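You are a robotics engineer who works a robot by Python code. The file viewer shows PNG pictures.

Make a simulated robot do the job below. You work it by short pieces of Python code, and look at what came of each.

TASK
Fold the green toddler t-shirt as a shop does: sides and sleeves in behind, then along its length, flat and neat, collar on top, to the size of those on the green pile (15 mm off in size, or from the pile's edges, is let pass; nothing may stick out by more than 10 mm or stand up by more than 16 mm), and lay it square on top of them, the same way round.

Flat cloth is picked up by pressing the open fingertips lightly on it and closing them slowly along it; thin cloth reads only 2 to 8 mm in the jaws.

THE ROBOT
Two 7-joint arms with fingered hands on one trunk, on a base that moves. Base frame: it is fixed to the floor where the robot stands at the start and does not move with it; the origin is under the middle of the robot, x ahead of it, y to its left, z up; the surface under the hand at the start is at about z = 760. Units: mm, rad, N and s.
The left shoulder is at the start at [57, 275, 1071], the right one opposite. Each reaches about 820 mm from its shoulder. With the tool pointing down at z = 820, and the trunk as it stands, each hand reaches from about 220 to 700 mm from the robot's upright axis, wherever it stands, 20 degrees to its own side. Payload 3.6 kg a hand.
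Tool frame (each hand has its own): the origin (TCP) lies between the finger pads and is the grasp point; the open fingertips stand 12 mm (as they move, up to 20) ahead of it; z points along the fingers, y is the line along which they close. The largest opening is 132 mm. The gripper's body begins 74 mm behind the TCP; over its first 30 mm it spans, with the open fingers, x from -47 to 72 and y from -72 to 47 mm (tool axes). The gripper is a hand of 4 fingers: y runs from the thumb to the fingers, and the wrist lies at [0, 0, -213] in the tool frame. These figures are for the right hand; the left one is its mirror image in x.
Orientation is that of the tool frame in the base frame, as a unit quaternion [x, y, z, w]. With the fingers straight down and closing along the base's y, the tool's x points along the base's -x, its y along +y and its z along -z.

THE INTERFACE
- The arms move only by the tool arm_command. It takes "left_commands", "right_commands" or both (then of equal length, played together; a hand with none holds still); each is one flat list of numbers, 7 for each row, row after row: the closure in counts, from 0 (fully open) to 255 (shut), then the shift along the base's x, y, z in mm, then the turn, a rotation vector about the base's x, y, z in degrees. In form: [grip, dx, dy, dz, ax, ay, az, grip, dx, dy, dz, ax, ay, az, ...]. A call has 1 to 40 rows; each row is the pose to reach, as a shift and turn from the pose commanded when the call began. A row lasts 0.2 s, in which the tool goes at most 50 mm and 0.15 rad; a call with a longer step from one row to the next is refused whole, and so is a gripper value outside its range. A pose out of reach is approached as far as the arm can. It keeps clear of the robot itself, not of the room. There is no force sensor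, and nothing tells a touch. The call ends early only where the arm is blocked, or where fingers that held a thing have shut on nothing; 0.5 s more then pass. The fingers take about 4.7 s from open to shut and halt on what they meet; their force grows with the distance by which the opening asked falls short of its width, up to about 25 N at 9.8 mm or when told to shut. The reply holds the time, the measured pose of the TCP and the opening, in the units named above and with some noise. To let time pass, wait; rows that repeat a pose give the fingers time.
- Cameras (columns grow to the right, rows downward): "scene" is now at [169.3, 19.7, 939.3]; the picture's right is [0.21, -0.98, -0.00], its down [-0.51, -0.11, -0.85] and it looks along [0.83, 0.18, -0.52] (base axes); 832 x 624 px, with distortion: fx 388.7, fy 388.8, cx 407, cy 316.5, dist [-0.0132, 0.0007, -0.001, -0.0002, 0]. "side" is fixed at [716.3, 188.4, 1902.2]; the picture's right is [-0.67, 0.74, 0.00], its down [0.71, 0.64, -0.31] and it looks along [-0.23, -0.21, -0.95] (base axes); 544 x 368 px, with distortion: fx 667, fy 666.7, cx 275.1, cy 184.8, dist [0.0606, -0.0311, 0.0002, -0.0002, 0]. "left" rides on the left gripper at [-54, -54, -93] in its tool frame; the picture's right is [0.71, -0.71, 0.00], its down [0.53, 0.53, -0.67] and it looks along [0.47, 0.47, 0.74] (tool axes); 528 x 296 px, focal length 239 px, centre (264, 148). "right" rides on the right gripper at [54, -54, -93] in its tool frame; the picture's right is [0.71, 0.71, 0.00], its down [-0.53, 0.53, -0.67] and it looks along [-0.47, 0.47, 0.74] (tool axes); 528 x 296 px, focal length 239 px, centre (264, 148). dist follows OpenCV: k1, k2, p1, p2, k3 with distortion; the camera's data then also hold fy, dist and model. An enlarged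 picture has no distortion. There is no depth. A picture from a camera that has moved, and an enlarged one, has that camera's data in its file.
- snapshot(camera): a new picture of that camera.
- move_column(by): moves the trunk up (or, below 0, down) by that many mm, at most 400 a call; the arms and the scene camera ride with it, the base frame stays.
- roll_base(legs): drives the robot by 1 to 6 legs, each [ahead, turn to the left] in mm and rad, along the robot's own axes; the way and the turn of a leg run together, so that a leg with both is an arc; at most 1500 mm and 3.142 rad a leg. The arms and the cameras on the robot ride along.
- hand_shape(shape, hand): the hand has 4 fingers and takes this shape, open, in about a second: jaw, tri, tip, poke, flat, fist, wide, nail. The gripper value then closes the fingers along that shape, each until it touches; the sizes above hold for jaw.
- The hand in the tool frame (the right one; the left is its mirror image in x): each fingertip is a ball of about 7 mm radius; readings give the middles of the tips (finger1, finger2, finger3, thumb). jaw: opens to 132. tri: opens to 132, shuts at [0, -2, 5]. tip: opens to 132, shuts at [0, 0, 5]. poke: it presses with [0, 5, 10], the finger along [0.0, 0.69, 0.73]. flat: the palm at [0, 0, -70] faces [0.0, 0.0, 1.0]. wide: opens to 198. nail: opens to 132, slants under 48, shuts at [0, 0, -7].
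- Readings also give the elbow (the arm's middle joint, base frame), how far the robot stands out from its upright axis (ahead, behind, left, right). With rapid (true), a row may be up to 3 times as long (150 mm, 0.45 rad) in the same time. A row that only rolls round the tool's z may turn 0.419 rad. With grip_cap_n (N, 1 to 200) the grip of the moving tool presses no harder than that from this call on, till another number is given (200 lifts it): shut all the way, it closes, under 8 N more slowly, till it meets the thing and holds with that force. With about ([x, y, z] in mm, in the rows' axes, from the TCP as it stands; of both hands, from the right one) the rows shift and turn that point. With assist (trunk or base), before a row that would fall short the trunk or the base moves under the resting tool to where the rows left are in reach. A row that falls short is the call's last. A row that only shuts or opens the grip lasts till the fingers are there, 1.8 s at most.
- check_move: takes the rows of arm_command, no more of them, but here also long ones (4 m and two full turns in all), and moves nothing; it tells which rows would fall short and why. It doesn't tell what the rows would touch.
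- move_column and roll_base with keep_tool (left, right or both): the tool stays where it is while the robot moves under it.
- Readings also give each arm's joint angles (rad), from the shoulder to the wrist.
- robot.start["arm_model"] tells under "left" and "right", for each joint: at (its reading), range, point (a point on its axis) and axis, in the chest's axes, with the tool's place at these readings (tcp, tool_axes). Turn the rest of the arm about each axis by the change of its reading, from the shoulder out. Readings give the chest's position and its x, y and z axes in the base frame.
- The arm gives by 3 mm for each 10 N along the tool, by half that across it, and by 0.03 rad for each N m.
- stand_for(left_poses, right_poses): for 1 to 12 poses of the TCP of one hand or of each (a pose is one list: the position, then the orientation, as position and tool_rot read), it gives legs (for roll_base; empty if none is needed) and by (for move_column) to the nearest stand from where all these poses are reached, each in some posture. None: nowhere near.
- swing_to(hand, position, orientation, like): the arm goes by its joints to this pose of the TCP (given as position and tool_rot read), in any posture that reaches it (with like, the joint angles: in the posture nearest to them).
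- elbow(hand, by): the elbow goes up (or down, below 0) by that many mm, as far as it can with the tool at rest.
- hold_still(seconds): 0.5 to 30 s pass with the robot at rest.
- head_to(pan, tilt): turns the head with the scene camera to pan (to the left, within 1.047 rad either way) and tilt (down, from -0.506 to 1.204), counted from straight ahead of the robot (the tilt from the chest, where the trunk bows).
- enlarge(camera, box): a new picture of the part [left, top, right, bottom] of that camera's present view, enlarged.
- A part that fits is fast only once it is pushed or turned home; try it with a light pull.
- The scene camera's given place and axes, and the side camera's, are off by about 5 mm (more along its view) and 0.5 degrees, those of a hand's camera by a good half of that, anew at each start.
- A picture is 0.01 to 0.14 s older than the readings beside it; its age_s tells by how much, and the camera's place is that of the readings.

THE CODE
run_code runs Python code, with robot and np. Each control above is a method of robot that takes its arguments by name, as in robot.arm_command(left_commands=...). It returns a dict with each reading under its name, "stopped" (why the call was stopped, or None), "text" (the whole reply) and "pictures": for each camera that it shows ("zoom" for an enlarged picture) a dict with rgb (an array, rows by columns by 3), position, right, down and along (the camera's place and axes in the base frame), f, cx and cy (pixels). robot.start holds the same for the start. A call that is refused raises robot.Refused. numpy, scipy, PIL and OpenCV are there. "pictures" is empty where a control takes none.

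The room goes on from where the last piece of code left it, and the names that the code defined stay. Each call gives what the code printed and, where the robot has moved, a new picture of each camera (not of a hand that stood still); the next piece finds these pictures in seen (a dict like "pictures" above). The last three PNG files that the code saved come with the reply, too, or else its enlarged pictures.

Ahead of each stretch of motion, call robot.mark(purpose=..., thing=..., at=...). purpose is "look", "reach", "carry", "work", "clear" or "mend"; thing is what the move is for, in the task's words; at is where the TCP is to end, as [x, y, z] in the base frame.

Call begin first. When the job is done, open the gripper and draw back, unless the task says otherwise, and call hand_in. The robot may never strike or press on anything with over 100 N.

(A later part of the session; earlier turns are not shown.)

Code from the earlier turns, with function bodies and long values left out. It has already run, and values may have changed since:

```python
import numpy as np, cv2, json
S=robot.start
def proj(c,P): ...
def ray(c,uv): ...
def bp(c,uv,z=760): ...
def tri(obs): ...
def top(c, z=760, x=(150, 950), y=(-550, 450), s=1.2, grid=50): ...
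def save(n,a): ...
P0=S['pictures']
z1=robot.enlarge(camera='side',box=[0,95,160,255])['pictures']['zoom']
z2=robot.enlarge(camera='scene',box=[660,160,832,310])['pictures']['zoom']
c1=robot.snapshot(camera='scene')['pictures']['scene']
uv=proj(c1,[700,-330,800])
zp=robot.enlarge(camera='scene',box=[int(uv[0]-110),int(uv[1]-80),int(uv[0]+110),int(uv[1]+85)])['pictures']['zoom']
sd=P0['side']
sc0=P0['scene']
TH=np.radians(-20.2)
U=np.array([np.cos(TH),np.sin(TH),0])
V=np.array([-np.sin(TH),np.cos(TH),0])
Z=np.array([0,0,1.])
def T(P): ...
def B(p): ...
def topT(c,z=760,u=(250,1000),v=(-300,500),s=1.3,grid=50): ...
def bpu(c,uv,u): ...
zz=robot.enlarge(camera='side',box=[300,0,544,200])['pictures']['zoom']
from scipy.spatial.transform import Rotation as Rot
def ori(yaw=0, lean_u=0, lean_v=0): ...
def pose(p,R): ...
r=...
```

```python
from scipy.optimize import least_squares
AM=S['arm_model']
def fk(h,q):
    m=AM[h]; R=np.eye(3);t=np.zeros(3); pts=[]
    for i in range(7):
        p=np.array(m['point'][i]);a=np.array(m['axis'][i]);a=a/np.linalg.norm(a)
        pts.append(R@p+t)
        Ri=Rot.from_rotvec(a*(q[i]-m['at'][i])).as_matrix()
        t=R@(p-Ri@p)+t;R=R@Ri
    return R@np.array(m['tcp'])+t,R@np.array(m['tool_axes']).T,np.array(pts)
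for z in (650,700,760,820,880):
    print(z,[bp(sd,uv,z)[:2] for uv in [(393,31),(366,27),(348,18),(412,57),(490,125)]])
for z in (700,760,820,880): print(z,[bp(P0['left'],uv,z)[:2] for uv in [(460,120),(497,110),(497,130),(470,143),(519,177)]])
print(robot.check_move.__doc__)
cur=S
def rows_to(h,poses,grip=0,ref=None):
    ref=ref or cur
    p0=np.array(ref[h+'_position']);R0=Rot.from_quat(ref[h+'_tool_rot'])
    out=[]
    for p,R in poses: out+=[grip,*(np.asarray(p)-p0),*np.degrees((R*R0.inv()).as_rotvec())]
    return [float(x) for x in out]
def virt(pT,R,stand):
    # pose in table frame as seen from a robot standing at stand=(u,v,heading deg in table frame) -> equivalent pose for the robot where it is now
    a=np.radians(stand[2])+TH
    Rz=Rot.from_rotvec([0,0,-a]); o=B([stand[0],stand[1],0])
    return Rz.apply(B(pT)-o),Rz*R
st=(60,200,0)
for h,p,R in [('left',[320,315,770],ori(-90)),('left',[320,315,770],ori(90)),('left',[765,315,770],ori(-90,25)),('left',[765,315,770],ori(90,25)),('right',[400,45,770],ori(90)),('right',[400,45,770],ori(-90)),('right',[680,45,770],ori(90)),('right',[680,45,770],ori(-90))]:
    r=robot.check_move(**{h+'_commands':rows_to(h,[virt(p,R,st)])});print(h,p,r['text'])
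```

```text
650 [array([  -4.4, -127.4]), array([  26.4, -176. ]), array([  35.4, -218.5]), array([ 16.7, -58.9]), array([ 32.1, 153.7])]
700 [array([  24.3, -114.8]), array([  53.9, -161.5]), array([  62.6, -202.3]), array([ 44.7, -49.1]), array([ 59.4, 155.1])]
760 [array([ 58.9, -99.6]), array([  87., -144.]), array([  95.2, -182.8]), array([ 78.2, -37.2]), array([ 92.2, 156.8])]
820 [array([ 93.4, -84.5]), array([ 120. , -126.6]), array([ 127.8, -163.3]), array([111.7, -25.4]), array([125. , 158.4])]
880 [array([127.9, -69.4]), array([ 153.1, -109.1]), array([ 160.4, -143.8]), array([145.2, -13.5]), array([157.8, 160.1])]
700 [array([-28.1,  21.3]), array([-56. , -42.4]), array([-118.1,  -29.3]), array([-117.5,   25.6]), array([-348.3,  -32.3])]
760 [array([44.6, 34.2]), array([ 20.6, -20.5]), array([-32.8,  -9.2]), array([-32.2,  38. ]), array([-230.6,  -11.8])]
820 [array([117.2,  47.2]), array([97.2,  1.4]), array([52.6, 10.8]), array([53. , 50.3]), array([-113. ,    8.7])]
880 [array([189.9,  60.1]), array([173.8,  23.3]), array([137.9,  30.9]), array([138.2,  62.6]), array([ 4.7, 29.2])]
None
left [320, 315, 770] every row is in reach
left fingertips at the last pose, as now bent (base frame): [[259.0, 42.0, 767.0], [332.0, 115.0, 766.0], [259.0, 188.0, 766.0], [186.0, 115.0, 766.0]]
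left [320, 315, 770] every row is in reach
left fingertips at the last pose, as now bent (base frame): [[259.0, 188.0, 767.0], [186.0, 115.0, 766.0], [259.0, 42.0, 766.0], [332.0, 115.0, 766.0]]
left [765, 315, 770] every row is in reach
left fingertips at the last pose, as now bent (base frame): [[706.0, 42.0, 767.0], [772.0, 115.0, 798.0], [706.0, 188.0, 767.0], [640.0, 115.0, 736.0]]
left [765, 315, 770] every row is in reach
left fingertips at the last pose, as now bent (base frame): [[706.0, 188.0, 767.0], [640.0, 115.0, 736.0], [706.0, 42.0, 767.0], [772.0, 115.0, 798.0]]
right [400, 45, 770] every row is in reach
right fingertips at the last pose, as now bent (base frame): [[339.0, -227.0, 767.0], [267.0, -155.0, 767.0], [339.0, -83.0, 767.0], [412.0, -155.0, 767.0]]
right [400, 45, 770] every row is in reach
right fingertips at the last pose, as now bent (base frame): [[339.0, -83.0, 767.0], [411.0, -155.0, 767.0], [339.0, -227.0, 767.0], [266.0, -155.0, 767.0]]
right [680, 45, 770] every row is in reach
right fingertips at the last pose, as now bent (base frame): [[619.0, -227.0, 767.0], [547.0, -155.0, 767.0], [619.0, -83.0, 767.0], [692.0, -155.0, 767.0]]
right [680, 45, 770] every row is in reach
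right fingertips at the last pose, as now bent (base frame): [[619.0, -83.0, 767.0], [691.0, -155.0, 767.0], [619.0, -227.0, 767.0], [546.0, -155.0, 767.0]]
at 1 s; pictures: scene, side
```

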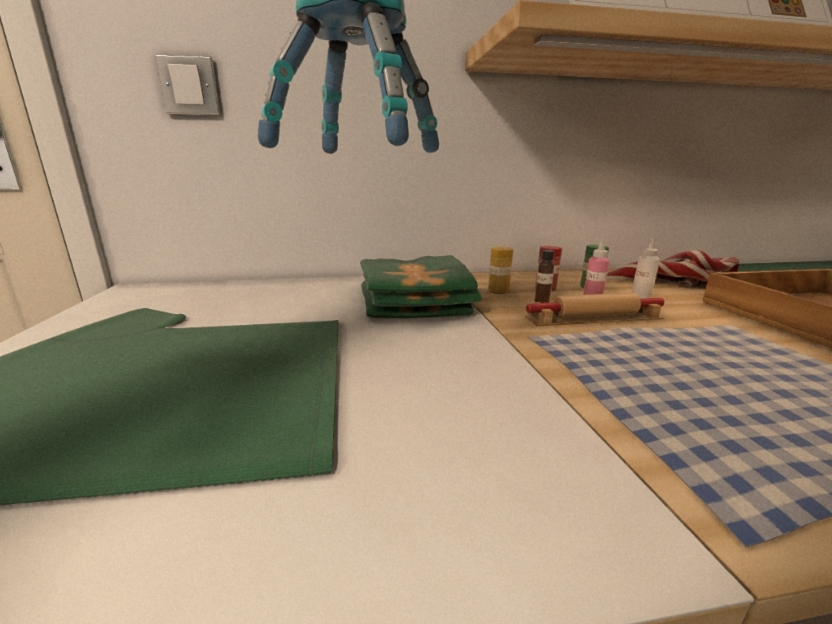

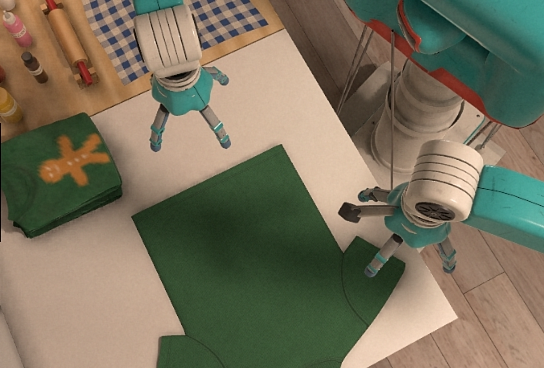

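```python
def chk(h,seq,st,dz=0):
    ps=[virt(np.array(p)-[0,0,dz],R,st) for p,R in seq]
    r=robot.check_move(**{h+'_commands':rows_to(h,ps)})
    return r['text'].split('\n'+h+' fingertips')[0]
for st,dz in [((70,15,0),0),((90,20,0),0),((90,20,0),60),((100,20,0),100)]:
  print(st,dz)
  for yaw in (90,-90):
    print(' L near',yaw,chk('left',[([335,320,860],ori(yaw)),([335,320,770],ori(yaw)),([459,320,880],ori(yaw,-15)),([575,320,785],ori(yaw,-30))],st,dz))
    print(' L far',yaw,chk('left',[([745,320,860],ori(yaw,10)),([745,320,770],ori(yaw,10)),([620,320,880],ori(yaw,20)),([505,320,785],ori(yaw,40))],st,dz))
    print(' R near',yaw,chk('right',[([410,50,860],ori(yaw)),([410,50,770],ori(yaw)),([459,50,820],ori(yaw,-15)),([505,50,780],ori(yaw,-35))],st,dz))
    print(' R far',yaw,chk('right',[([670,50,860],ori(yaw,5)),([670,50,770],ori(yaw,5)),([620,50,820],ori(yaw,20)),([575,50,780],ori(yaw,40))],st,dz))
```

```text
(70, 15, 0) 0
 L near 90 left hand would fall short: row 1, 2 (row 1: joint 4, 6 at its end (1 is at the shoulder); short by 40.0 mm and 0.209 rad; another posture of the arm reaches the last pose; with assist the robot looks for a place from which the rows are in reach)
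 L far 90 every row is in reach
 R near 90 every row is in reach
 R far 90 right hand would fall short: row 1, 2 (row 1: the arm would meet the robot's body; short by 13.0 mm and 0.07 rad; another posture of the arm reaches the last pose; with assist the robot looks for a place from which the rows are in reach)
 L near -90 left hand would fall short: row 1, 2 (row 1: joint 4, 6 at its end (1 is at the shoulder); short by 38.0 mm and 0.209 rad; another posture of the arm reaches the last pose; with assist the robot looks for a place from which the rows are in reach)
 L far -90 every row is in reach
 R near -90 every row is in reach
 R far -90 right hand would fall short: row 1, 2 (row 1: the arm would meet the robot's body; short by 11.0 mm and 0.07 rad; another posture of the arm reaches the last pose; with assist the robot looks for a place from which the rows are in reach)
(90, 20, 0) 0
 L near 90 left hand would fall short: row 1, 2, 3 (row 1: joint 4 at its end (1 is at the shoulder); short by 77.0 mm and 0.401 rad; another posture of the arm reaches the last pose; with assist the robot looks for a place from which the rows are in reach)
 L far 90 every row is in reach
 R near 90 every row is in reach
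 R far 90 every row is in reach
 L near -90 left hand would fall short: row 1, 2, 3 (row 1: joint 4, 6 at its end (1 is at the shoulder); short by 63.0 mm and 0.332 rad; another posture of the arm reaches the last pose; with assist the robot looks for a place from which the rows are in reach)
 L far -90 every row is in reach
 R near -90 every row is in reach
 R far -90 every row is in reach
(90, 20, 0) 60
 L near 90 left hand would fall short: row 1, 2 (row 1: joint 4, 6 at its end (1 is at the shoulder); short by 81.0 mm and 0.367 rad; another posture of the arm reaches the last pose; with assist the robot looks for a place from which the rows are in reach)
 L far 90 every row is in reach
 R near 90 every row is in reach
 R far 90 right hand would fall short: row 2 (row 2: the arm would meet the robot's body; short by 23.0 mm and 0.0 rad; another posture of the arm reaches the last pose; with assist the robot looks for a place from which the rows are in reach)
 L near -90 left hand would fall short: row 1, 2 (row 1: joint 4, 6 at its end (1 is at the shoulder); short by 80.0 mm and 0.384 rad; another posture of the arm reaches the last pose; with assist the robot looks for a place from which the rows are in reach)
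 L far -90 every row is in reach
 R near -90 every row is in reach
 R far -90 right hand would fall short: row 2 (row 2: the arm would meet the robot's body; short by 23.0 mm and 0.0 rad; another posture of the arm reaches the last pose; with assist the robot looks for a place from which the rows are in reach)
(100, 20, 0) 100
 L near 90 left hand would fall short: row 1, 2 (row 1: joint 4, 6 at its end (1 is at the shoulder); short by 101.0 mm and 0.419 rad; another posture of the arm reaches the last pose; with assist the robot looks for a place from which the rows are in reach)
 L far 90 left hand would fall short: row 4 (row 4: joint 5 at its end (1 is at the shoulder); short by 22.0 mm and 0.052 rad; another posture of the arm reaches the last pose; with assist the robot looks for a place from which the rows are in reach)
 R near 90 every row is in reach
 R far 90 right hand would fall short: row 2 (row 2: the arm would meet the robot's body; short by 27.0 mm and 0.0 rad; another posture of the arm reaches the last pose; with assist the robot looks for a place from which the rows are in reach)
 L near -90 left hand would fall short: row 1, 2 (row 1: joint 4, 6 at its end (1 is at the shoulder); short by 100.0 mm and 0.419 rad; another posture of the arm reaches the last pose; with assist the robot looks for a place from which the rows are in reach)
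 L far -90 left hand would fall short: row 4 (row 4: joint 5 at its end (1 is at the shoulder); short by 19.0 mm and 0.052 rad; another posture of the arm reaches the last pose; with assist the robot looks for a place from which the rows are in reach)
 R near -90 every row is in reach
 R far -90 right hand would fall short: row 2 (row 2: the arm would meet the robot's body; short by 27.0 mm and 0.0 rad; another posture of the arm reaches the last pose; with assist the robot looks for a place from which the rows are in reach)
at 1 s; pictures: scene, side
```

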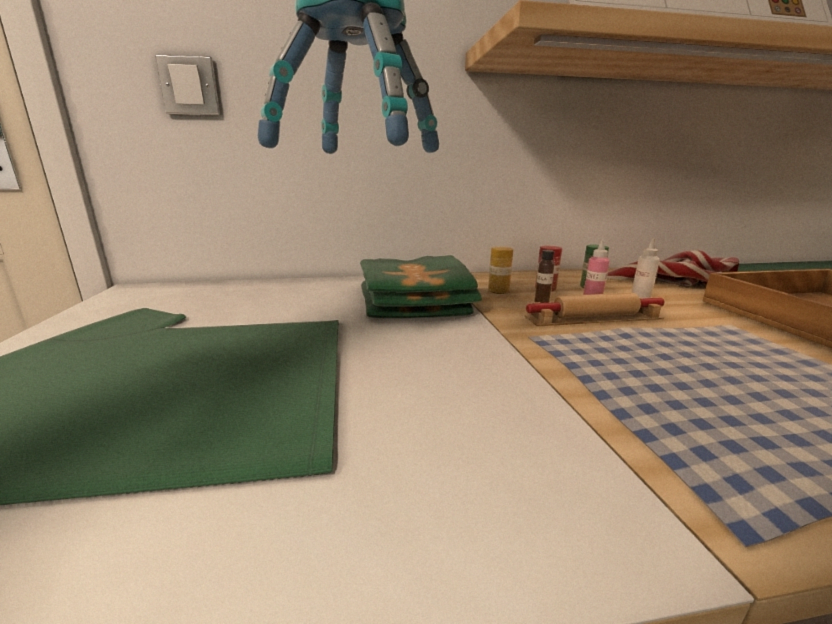

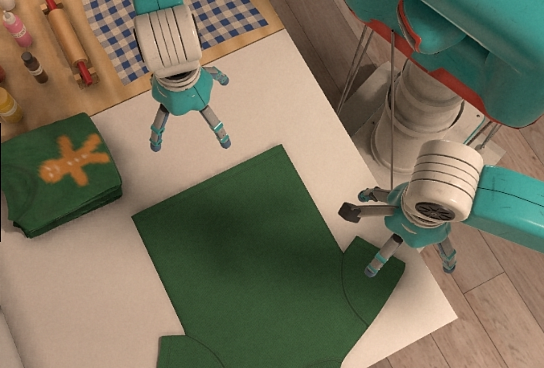

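```python
def short(t): return 'ok' if t.startswith('every') else t.split('short: ')[1].split('; another')[0].replace(' (1 is at the shoulder)','')[:90]
for st,dz in [((40,12,0),0),((55,20,5),0),((70,22,8),0),((80,25,10),0),((80,25,5),0),((100,25,5),0)]:
  print(st,dz)
  for yaw in (90,):
    print(' L near',yaw,short(chk('left',[([335,320,820],ori(yaw)),([335,320,770],ori(yaw)),([459,320,880],ori(yaw,-10)),([575,320,785],ori(yaw,-25))],st,dz)))
    print(' L far',yaw,short(chk('left',[([745,320,820],ori(yaw,15)),([745,320,770],ori(yaw,15)),([620,320,880],ori(yaw,20)),([505,320,785],ori(yaw,35))],st,dz)))
    print(' R near',yaw,short(chk('right',[([410,50,820],ori(yaw)),([410,50,770],ori(yaw)),([459,50,820],ori(yaw,-15)),([505,50,780],ori(yaw,-35))],st,dz)))
    print(' R far',yaw,short(chk('right',[([670,50,820],ori(yaw,5)),([670,50,770],ori(yaw,5)),([620,50,820],ori(yaw,20)),([575,50,780],ori(yaw,40))],st,dz)))
l=P0['left']['rgb'][:200,300:]
save('a.png',cv2.resize(l,None,fx=5,fy=5,interpolation=cv2.INTER_CUBIC))
```

```text
(40, 12, 0) 0
 L near 90 ok
 L far 90 ok
 R near 90 row 4 (row 4: the arm is stretched; short by 15.0 mm and 0.087 rad; the last pose is in re
 R far 90 row 1, 2 (row 1: the arm would meet the robot's body; short by 51.0 mm and 0.262 rad
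(55, 20, 5) 0
 L near 90 ok
 L far 90 row 2 (row 2: the arm is stretched; short by 20.0 mm and 0.0 rad
 R near 90 ok
 R far 90 ok
(70, 22, 8) 0
 L near 90 ok
 L far 90 row 2 (row 2: the arm is stretched; short by 10.0 mm and 0.0 rad
 R near 90 ok
 R far 90 ok
(80, 25, 10) 0
 L near 90 ok
 L far 90 row 2 (row 2: the arm is stretched; short by 10.0 mm and 0.0 rad
 R near 90 ok
 R far 90 ok
(80, 25, 5) 0
 L near 90 row 1, 2 (row 1: joint 4 at its end; short by 36.0 mm and 0.175 rad
 L far 90 ok
 R near 90 ok
 R far 90 ok
(100, 25, 5) 0
 L near 90 row 1, 2 (row 1: joint 4 at its end; short by 67.0 mm and 0.332 rad
 L far 90 ok
 R near 90 ok
 R far 90 ok
at 1 s; pictures: scene, side, a.png
```

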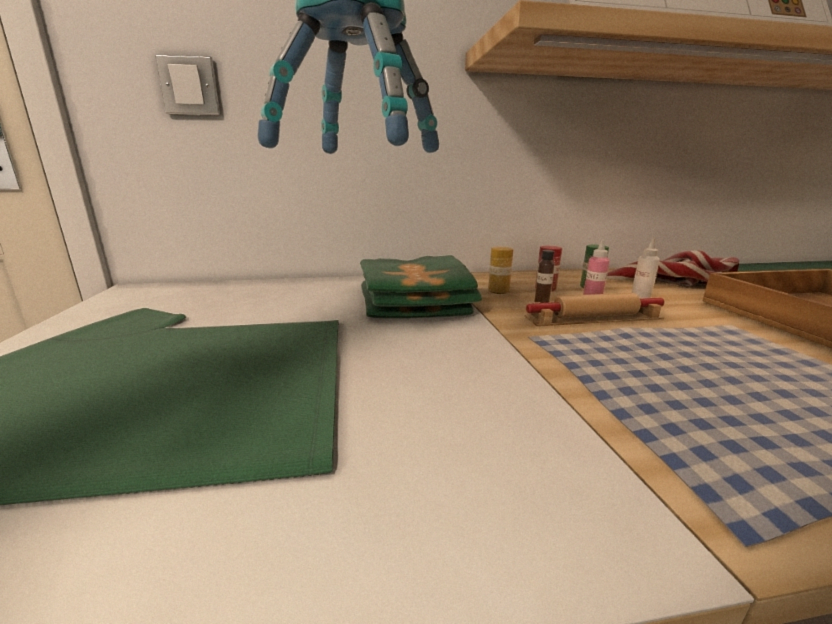

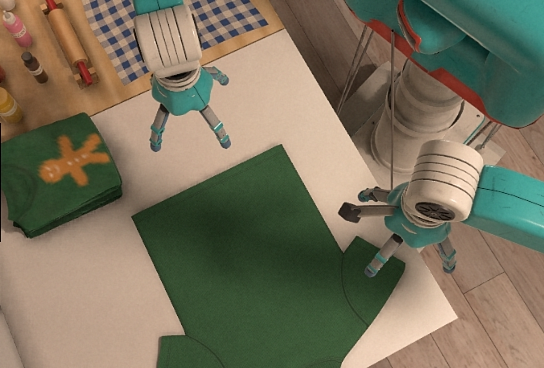

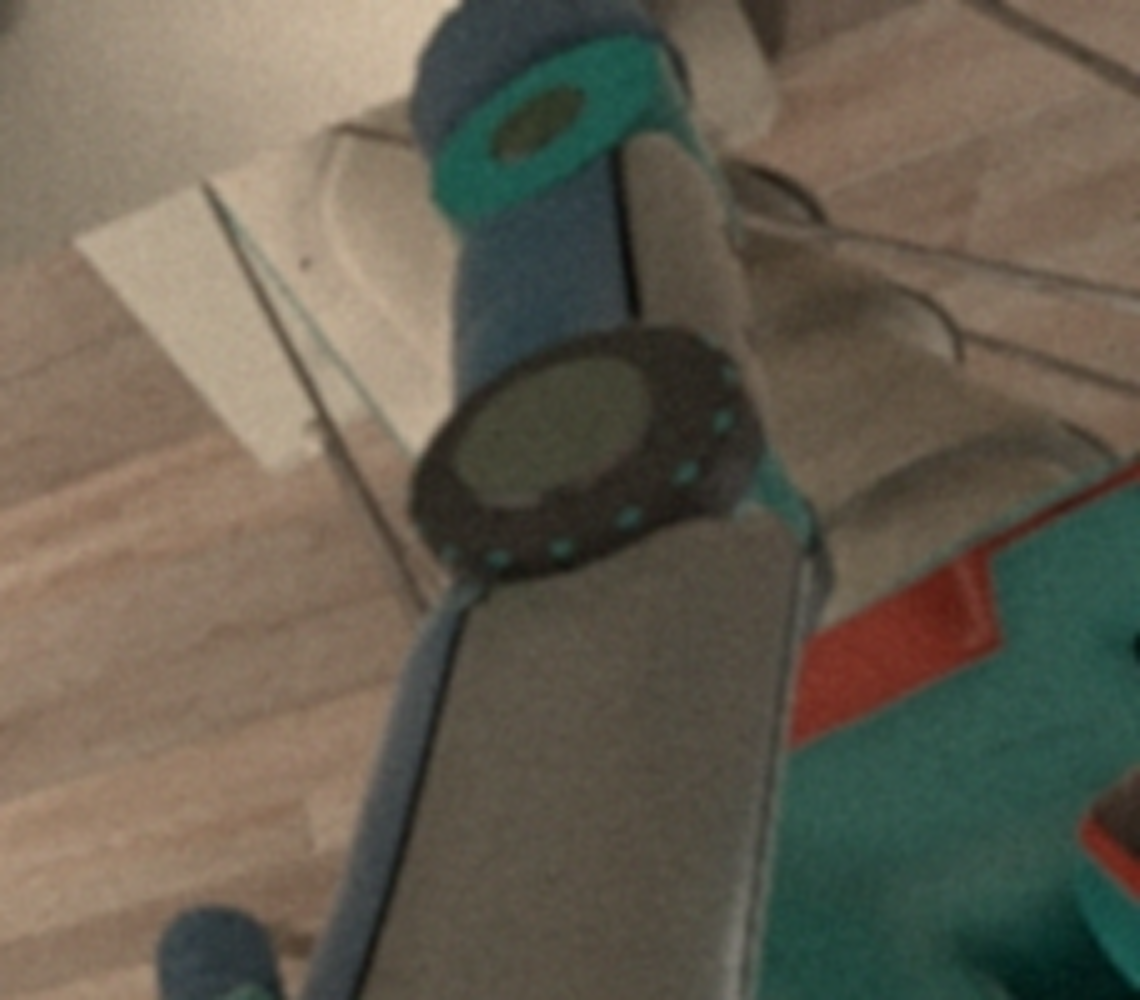

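```python
print(tri([(P0['left'],(499.5,129)),(zz,(331,131))]))
print(tri([(P0['left'],(497,110)),(zz,(320,134))]))
for z in (100,200,300):print(bp(P0['left'],(315,48),z),bp(P0['left'],(341,37),z))
print(T([-1.7,2.7,0]))
```

```text
(array([142.9,  30.1, 883.9]), [0.6455739256220638, 0.6455739256221175])
(array([133.9,  16. , 849.6]), [3.9015770587443908, 3.901577058744385])
[ 82.2 206.2 100. ] [ 42.4 104.7 100. ]
[121.8 197.2 200. ] [ 85.9 105.6 200. ]
[161.5 188.1 300. ] [129.4 106.4 300. ]
[-2.5  1.9  0. ]
at 1 s; pictures: none, as the robot has not moved
```

```python
robot.mark(purpose='reach',thing='green toddler t-shirt',at=[float(x) for x in B([335,320,770])])
r=robot.roll_base(legs=[[72,-0.248]]);print(r['stopped'],r['robot x, y, heading'],T(r['robot x, y, heading'][:2]+[0]) if isinstance(r['robot x, y, heading'],list) else r['robot x, y, heading'])
r=robot.head_to(pan=0.42,tilt=0.68)
r=robot.hand_shape(shape='tip',hand='left')
r=robot.hand_shape(shape='tip',hand='right');cur=r
print(r['text'])
```

```text
None [74.9, -1.4, -0.241] [70.8 24.5  0. ]
time: 6.7
left_position: [538.5, 58.9, 1032.9]
left_tool_rot: [0.118, 0.993, -0.004, -0.001]
left_finger_gap: 131.8
left_shape: tip
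left_fingertips: [[-96.7, -0.4, -9.8], [-0.3, 72.9, 5.0], [97.1, 0.0, -9.7], [-0.4, -72.4, 4.7]]
left_joint angles: [1.929, 1.016, -1.297, 1.749, -1.131, 1.689, -0.386]
left_elbow: [469.9, 338.0, 1199.2]
right_position: [516.3, -294.0, 990.3]
right_tool_rot: [0.117, 0.993, -0.001, 0.002]
right_finger_gap: 131.8
right_shape: tip
right_fingertips: [[94.2, 0.4, -8.4], [-0.7, 71.4, 5.0], [-93.8, -0.5, -7.9], [-0.1, -73.1, 5.2]]
right_joint angles: [1.798, 0.937, -1.285, 1.559, 1.857, -1.693, -0.548]
right_elbow: [294.1, -475.9, 1161.8]
trunk travel left (down, up): [-324.0, 351.0]
robot x, y, heading: [74.8, -1.4, -0.241]
stands out: [600.0, 260.0, 490.0, 480.0]
chest position: [92.7, -3.7, 1047.1]
chest axes: [[0.9685, -0.236, -0.0794], [0.2368, 0.9716, 0.0], [0.0772, -0.0188, 0.9968]]
head pan, tilt: [0.419, 0.681]
at 7 s; pictures: scene, right, left, side
```

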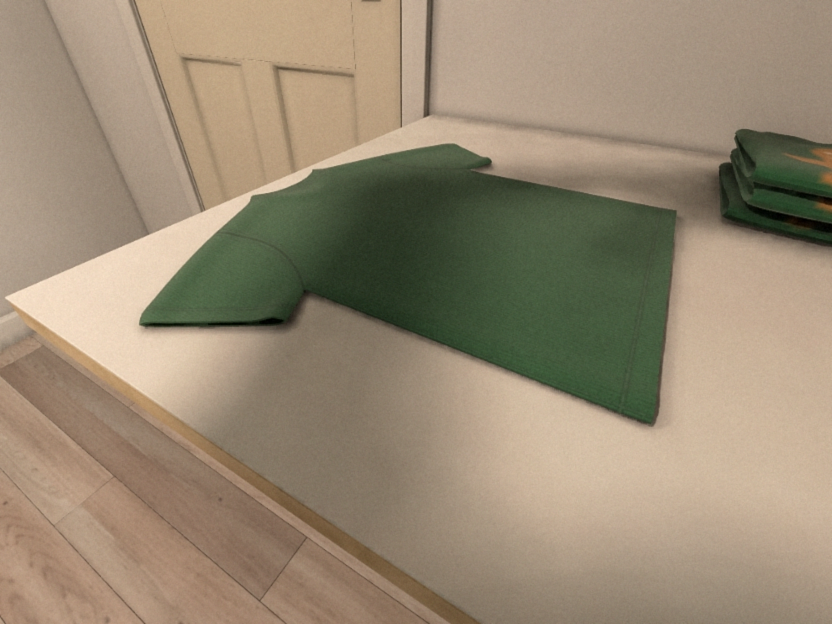

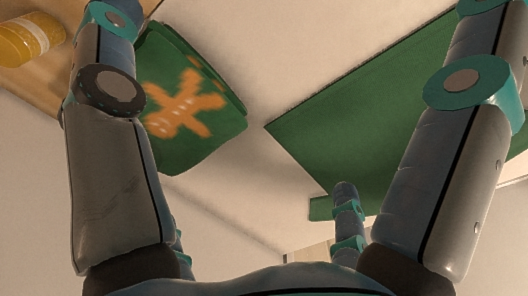

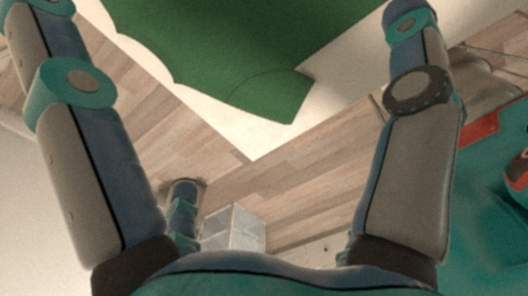

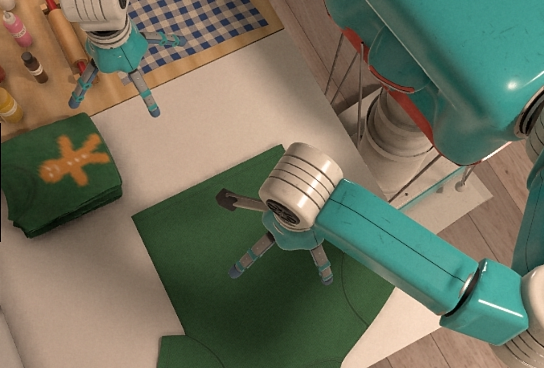

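```python
P1=dict(seen)
c=P1['scene']
for n,uv,z in [('hemnear',(654,425),762),('hemfar',(677,210),764),('tabcorner',(5,298),760),('sleevetip',(140,323),763),('cuff low',(288,319),766),('armpit',(304,291),763)]:
    print(n,T(bp(c,uv,z)))
print(T(bp(P1['right'],(264,126),764)),T(bp(P1['left'],(252,162),760)),T(bp(P1['left'],(291,124),763)))
save('a.png',topT(P1['scene'],z=763,u=(250,850),v=(-50,480),s=1.6))
save('b.png',topT(P1['left'],z=763,u=(250,850),v=(-50,480),s=1.6))
save('c.png',topT(P1['right'],z=815,u=(620,920),v=(-240,40),s=3,grid=20))
```

```text
hemnear [388.2  32.3 762. ]
hemfar [683.3  33.4 764. ]
tabcorner [270.4 449.4 760. ]
sleevetip [303.4 331.  763. ]
cuff low [353.9 246.6 766. ]
armpit [386.  262.5 763. ]
[686.1  28.6 764. ] [270.9 440.1 760. ] [303.9 316.3 763. ]
at 7 s; pictures: a.png, b.png, c.png
```

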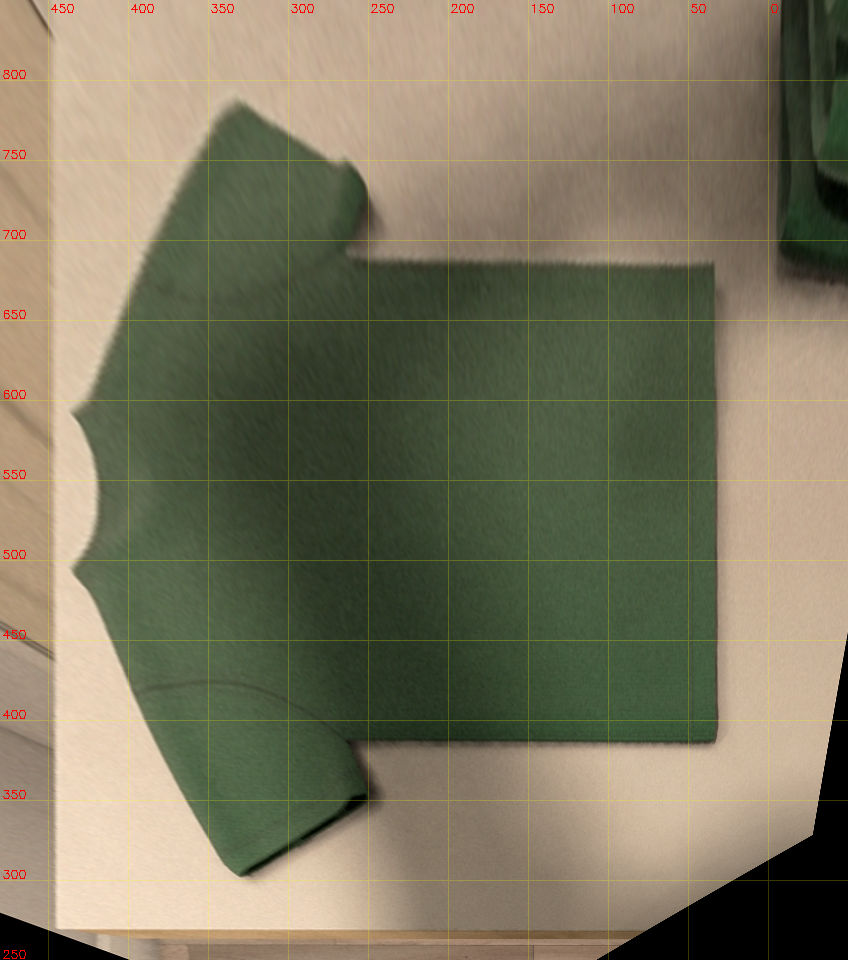

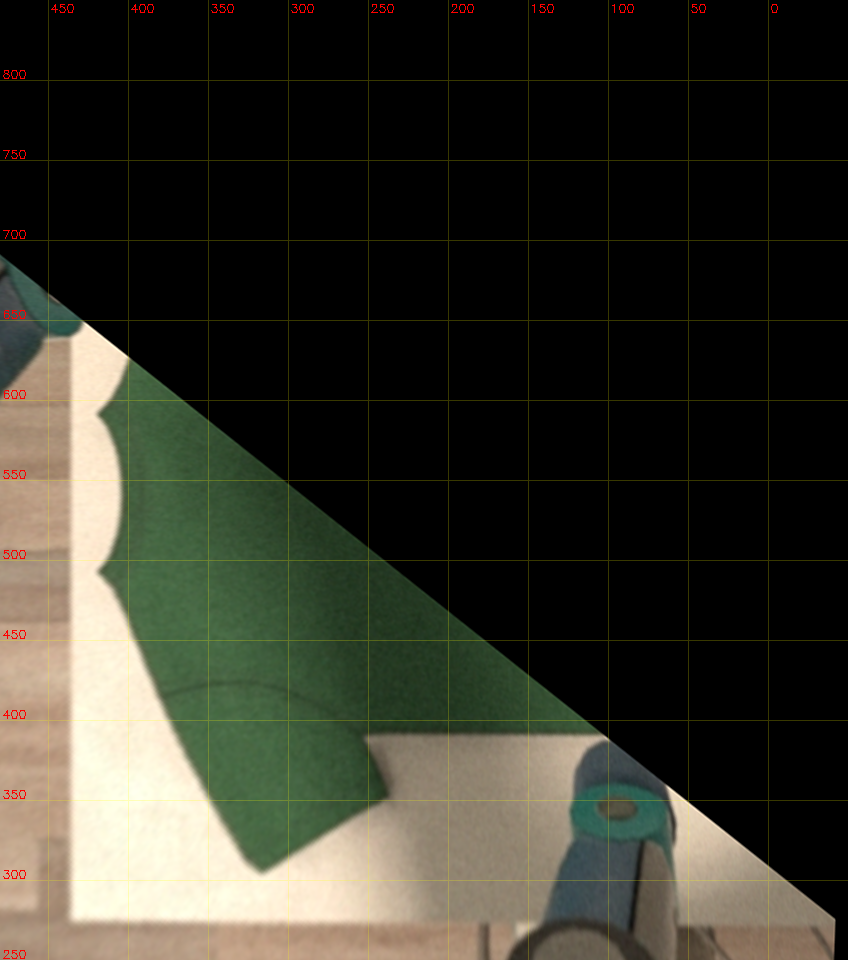

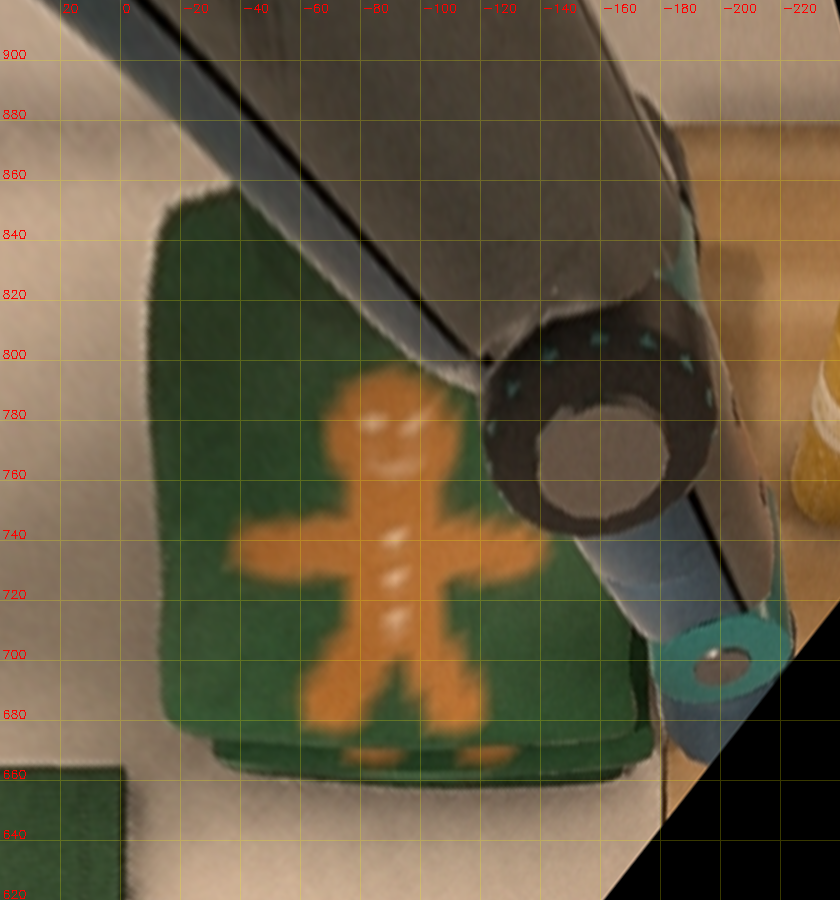

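```python
from scipy.spatial.transform import Slerp
from scipy.interpolate import PchipInterpolator, CubicSpline
cmd={}
def sync(h,r=None):
    r=r or cur
    g=cmd[h][2] if h in cmd else 0
    cmd[h]=(T(r[h+'_position']),Rot.from_quat(r[h+'_tool_rot']),g)
sync('left');sync('right')
def ease(t): return t*t*(3-2*t)
def path(h,keys,n,eas=True,ts=None):
    """keys: list of (pT,R,grip); starts from the commanded pose"""
    K=[cmd[h]]+list(keys)
    P=np.array([k[0] for k in K],float);G=np.array([k[2] for k in K],float)
    if ts is None:
        d=np.linalg.norm(np.diff(P,axis=0),axis=1)+np.array([(K[i+1][1]*K[i][1].inv()).magnitude()*150 for i in range(len(K)-1)])+1e-3
        ts=np.r_[0,np.cumsum(d)]/d.sum()
    else: ts=np.r_[0,ts]
    s=np.arange(1,n+1)/n
    if eas: s=0.65*ease(s)+0.35*s
    s=np.clip(s,0,ts[-1])
    Pi=PchipInterpolator(ts,P)(s);Ri=Slerp(ts,Rot.concatenate([k[1] for k in K]))(s);Gi=np.interp(s,ts,G)
    return [(Pi[i],Ri[i],Gi[i]) for i in range(n)]
def mkrows(h,seq):
    p0,R0,_=cmd[h];out=[]
    for p,R,g in seq: out+=[int(round(g)),*[float(x) for x in B(np.asarray(p,float)-p0)],*[float(x) for x in np.degrees((R*R0.inv()).as_rotvec())]]
    return out
def tips(r,h):
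    return T(Rot.from_quat(r[h+'_tool_rot']).apply(np.array(r[h+'_fingertips']))+np.array(r[h+'_position']))
def rep(r,hs=('left','right')):
    print('stopped:',r['stopped'],'t',r['time'])
    for h in hs:
        p=T(r[h+'_position']);t=tips(r,h)
        print(h,'tcp',p,'err',p-cmd[h][0],'rot err %.3f'%(Rot.from_quat(r[h+'_tool_rot'])*cmd[h][1].inv()).magnitude(),'gap',r[h+'_finger_gap'],'\n   f2',t[1],'th',t[3],'tool',r[h+'_fingertips'][1],r[h+'_fingertips'][3],'\n   q',r[h+'_joint angles'],'elbow',T(r[h+'_elbow']))
def check(L=None,R=None):
    kw={}
    if L: kw['left_commands']=mkrows('left',L)
    if R: kw['right_commands']=mkrows('right',R)
    t=robot.check_move(**kw)['text'];t='\n'.join(l for l in t.split('\n') if 'fingertips at' not in l)
    return t
def go(L=None,R=None,force=False,**k):
    global cur
    t=check(L,R)
    if not t.startswith('every') and not force: print('NOT MOVED:',t);return None
    kw={}
    if L: kw['left_commands']=mkrows('left',L)
    if R: kw['right_commands']=mkrows('right',R)
    r=robot.arm_command(**kw,**k);cur=r
    if L: cmd['left']=(np.array(L[-1][0],float),L[-1][1],L[-1][2])
    if R: cmd['right']=(np.array(R[-1][0],float),R[-1][1],R[-1][2])
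    rep(r,[h for h,s in (('left',L),('right',R)) if s])
    if r['stopped']: print(r['text'])
    return r
def mark(purpose,thing,pT): robot.mark(purpose=purpose,thing=thing,at=[float(x) for x in B(pT)])
SH='green toddler t-shirt'
L=path('left',[([380,300,870],ori(65),190),([330,320,800],ori(90),190)],20)
R=path('right',[([450,10,860],ori(65),190),([414,52,800],ori(90),190)],20)
mark('reach',SH,[330,320,772])
r=go(L,R)
```

```text
stopped: None t 12.1
left tcp [329.8 320.3 800. ] err [-0.2  0.3  0. ] rot err 0.004 gap 33.5 
   f2 [307.2 320.  794.8] th [352.2 320.4 794.7] tool [0.3, 22.6, 5.2] [-0.2, -22.4, 5.3] 
   q [2.204, 1.134, -2.459, 2.51, -1.714, 0.709, 1.456] elbow [ 279.2  501.2 1234.9]
right tcp [413.3  51.4 801.3] err [-0.7 -0.6  1.3] rot err 0.003 gap 33.5 
   f2 [390.5  51.9 796.8] th [436.   51.7 796.7] tool [-0.5, 22.8, 4.6] [-0.3, -22.7, 4.5] 
   q [1.585, 0.476, -1.419, 1.929, 1.506, -1.429, -1.26] elbow [ 472.1 -229.2 1057.9]
at 12 s; pictures: scene, right, left, side
```

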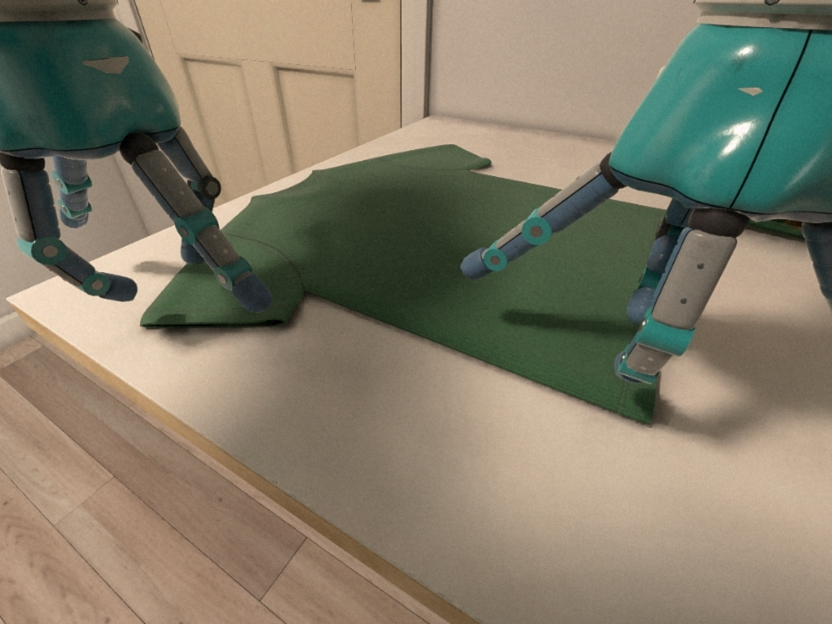

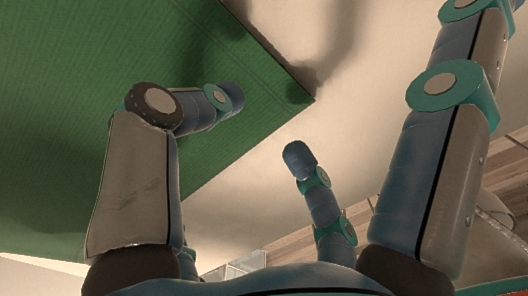

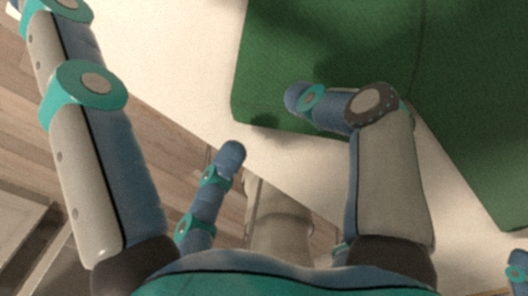

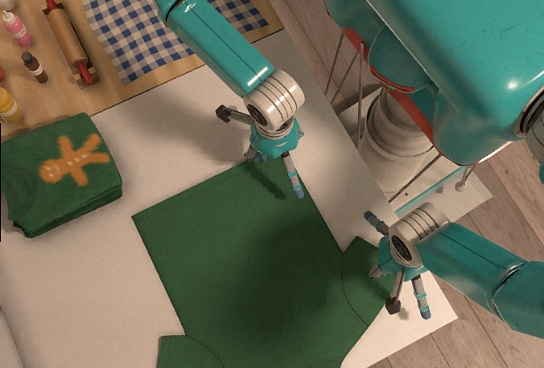

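```python
def zoomat(cam,pT,w=60,h=None,src=None):
    c=(src or seen)[cam];uv=proj(c,B(pT));H,W=c['rgb'].shape[:2];h=h or w*H/W
    x0=int(np.clip(uv[0]-w,0,W-2*w));y0=int(np.clip(uv[1]-h,0,H-2*h))
    return robot.enlarge(camera=cam,box=[x0,y0,int(x0+2*w),int(y0+2*h)])['pictures']['zoom']
def draw(c,pts,rad=7):
    im=c['rgb'].copy()
    for p in pts:
        uv=proj(c,B(p));
        if np.isnan(uv).any(): continue
        d=np.linalg.norm(B(p)-c['position'])
        cv2.circle(im,(int(uv[0]),int(uv[1])),max(2,int(rad*c['f']/d)),(255,0,0),1)
    return im
P2=dict(seen)
print('R hem corner',T(bp(P2['right'],(315,100),762)),'L sleeve tip',T(bp(P2['left'],(232,120),763)))
print('tri R',T(tri([(P2['right'],(315,100)),(P2['scene'],(654,425))])[0]),'tri L',T(tri([(P2['left'],(232,120)),(P2['scene'],(140,323))])[0]))
zl=zoomat('scene',[330,320,785],110,src=P2);zr=zoomat('scene',[414,52,785],110,src=P2)
save('a.png',draw(zl,tips(cur,'left')));save('b.png',draw(zr,tips(cur,'right')))
save('c.png',np.vstack([cv2.resize(draw(P2[h],tips(cur,h)),None,fx=2,fy=2) for h in ('left','right')]))
```

```text
R hem corner [389.3  29.9 762. ] L sleeve tip [302.3 323.  763. ]
tri R [389.3  30.9 761.6] tri L [303.1 325.1 766.9]
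at 12 s; pictures: a.png, b.png, c.png
```

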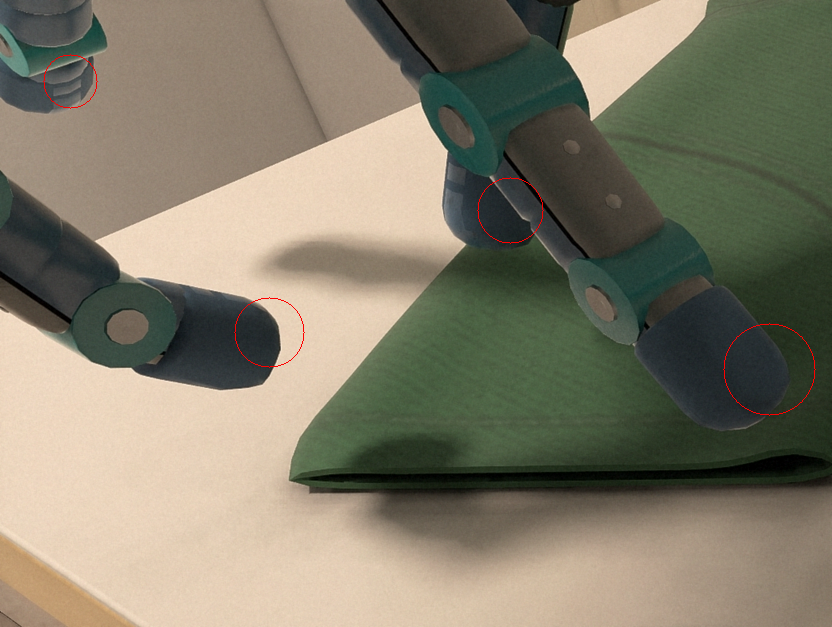

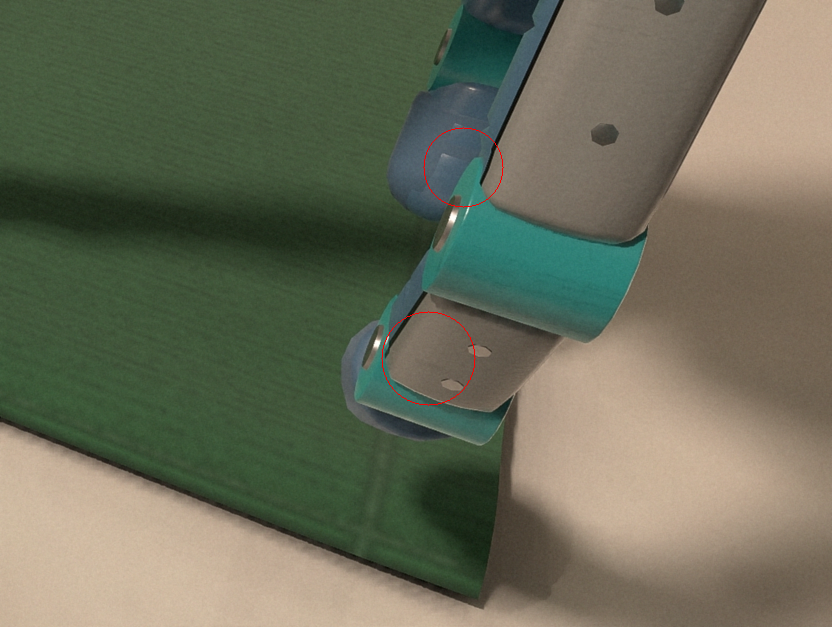

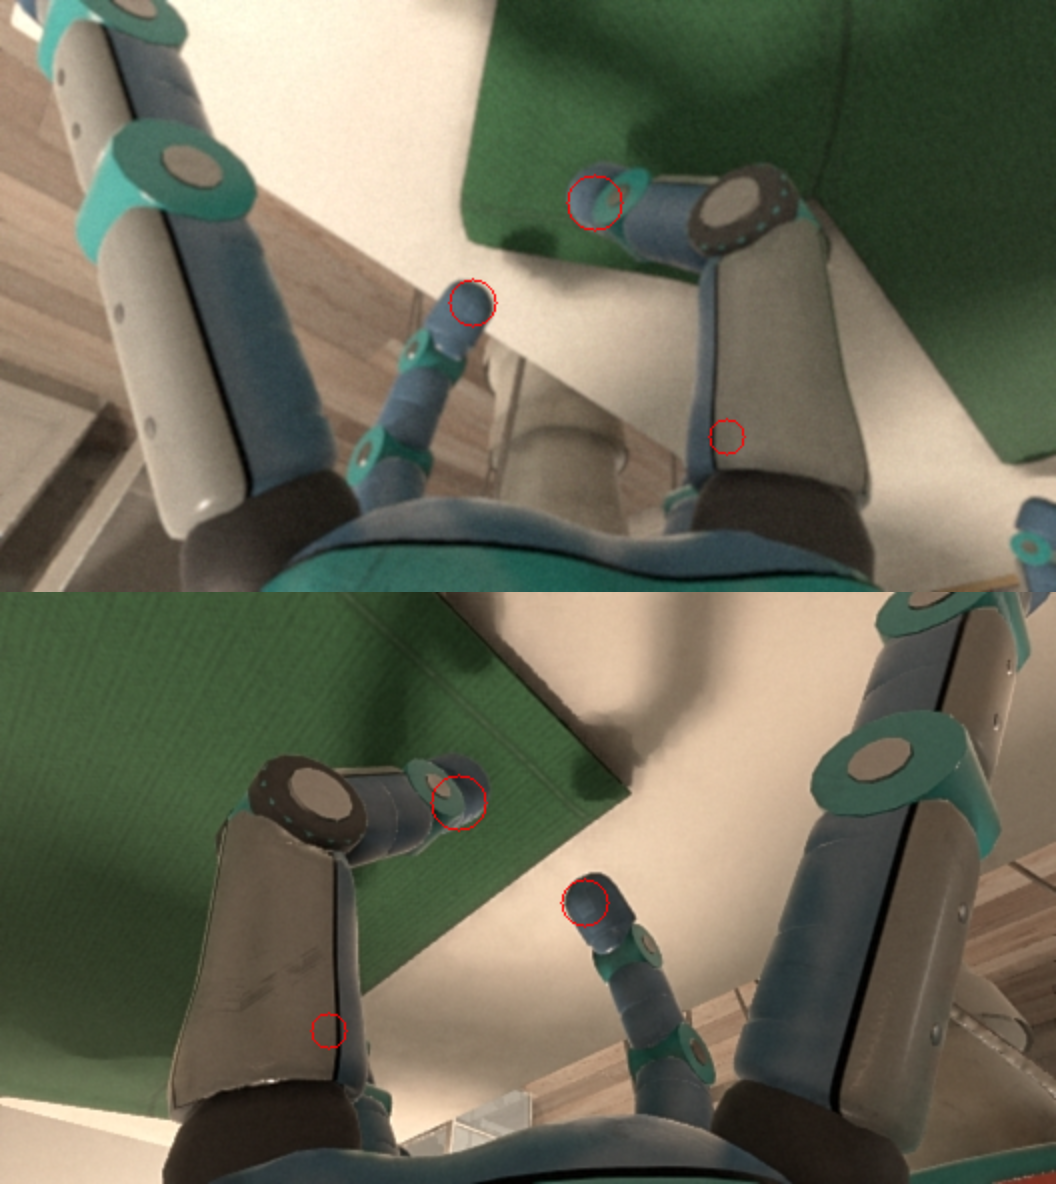

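```python
print(cmd['left'][0],cmd['right'][0],cur['time'])
def line(h,p,R=None,g=None,n=4,eas=True):
    return path(h,[(p,cmd[h][1] if R is None else R,cmd[h][2] if g is None else g)],n,eas)
r=go(line('left',[332,319,776]),line('right',[417,50,776]))
r=go(line('left',[332,319,773],n=1),line('right',[417,50,773],n=1))
P3={k:robot.snapshot(camera=k)['pictures'][k] for k in ('scene',)}
zl=zoomat('scene',[330,320,775],100,src=P3);zr=zoomat('scene',[414,52,775],100,src=P3)
```

```text
[330. 320. 800.] [414.  52. 800.] 12.1
stopped: None t 13.9
left tcp [330.8 318.6 776.9] err [-1.2 -0.4  0.9] rot err 0.006 gap 33.5 
   f2 [308.2 318.4 771.7] th [353.2 318.7 771.6] tool [0.3, 22.6, 5.2] [-0.2, -22.4, 5.3] 
   q [2.037, 1.161, -2.34, 2.491, -1.812, 0.787, 1.504] elbow [ 289.1  517.7 1199.1]
right tcp [415.9  49.7 777.6] err [-1.1 -0.3  1.6] rot err 0.000 gap 33.5 
   f2 [393.1  50.2 773. ] th [438.6  50.  773.1] tool [-0.5, 22.8, 4.6] [-0.3, -22.7, 4.5] 
   q [1.552, 0.468, -1.454, 1.913, 1.459, -1.403, -1.267] elbow [ 472.4 -229.9 1043. ]
stopped: None t 14.6
left tcp [330.8 318.7 775.4] err [-1.2 -0.3  2.4] rot err 0.008 gap 33.9 
   f2 [308.2 318.5 770.2] th [353.2 318.8 770.1] tool [0.3, 22.6, 5.2] [-0.2, -22.4, 5.3] 
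   q [1.998, 1.171, -2.307, 2.489, -1.824, 0.81, 1.503] elbow [ 288.6  521.8 1193.1]
right tcp [416.3  49.4 774.9] err [-0.7 -0.6  1.9] rot err 0.003 gap 33.5 
   f2 [393.5  49.9 770.3] th [439.   49.8 770.4] tool [-0.5, 22.8, 4.6] [-0.3, -22.7, 4.5] 
   q [1.545, 0.464, -1.461, 1.909, 1.45, -1.398, -1.271] elbow [ 471.6 -230.4 1041.9]
at 15 s; pictures: scene, right, left, side, 095_zoom.png, 096_zoom.png
```

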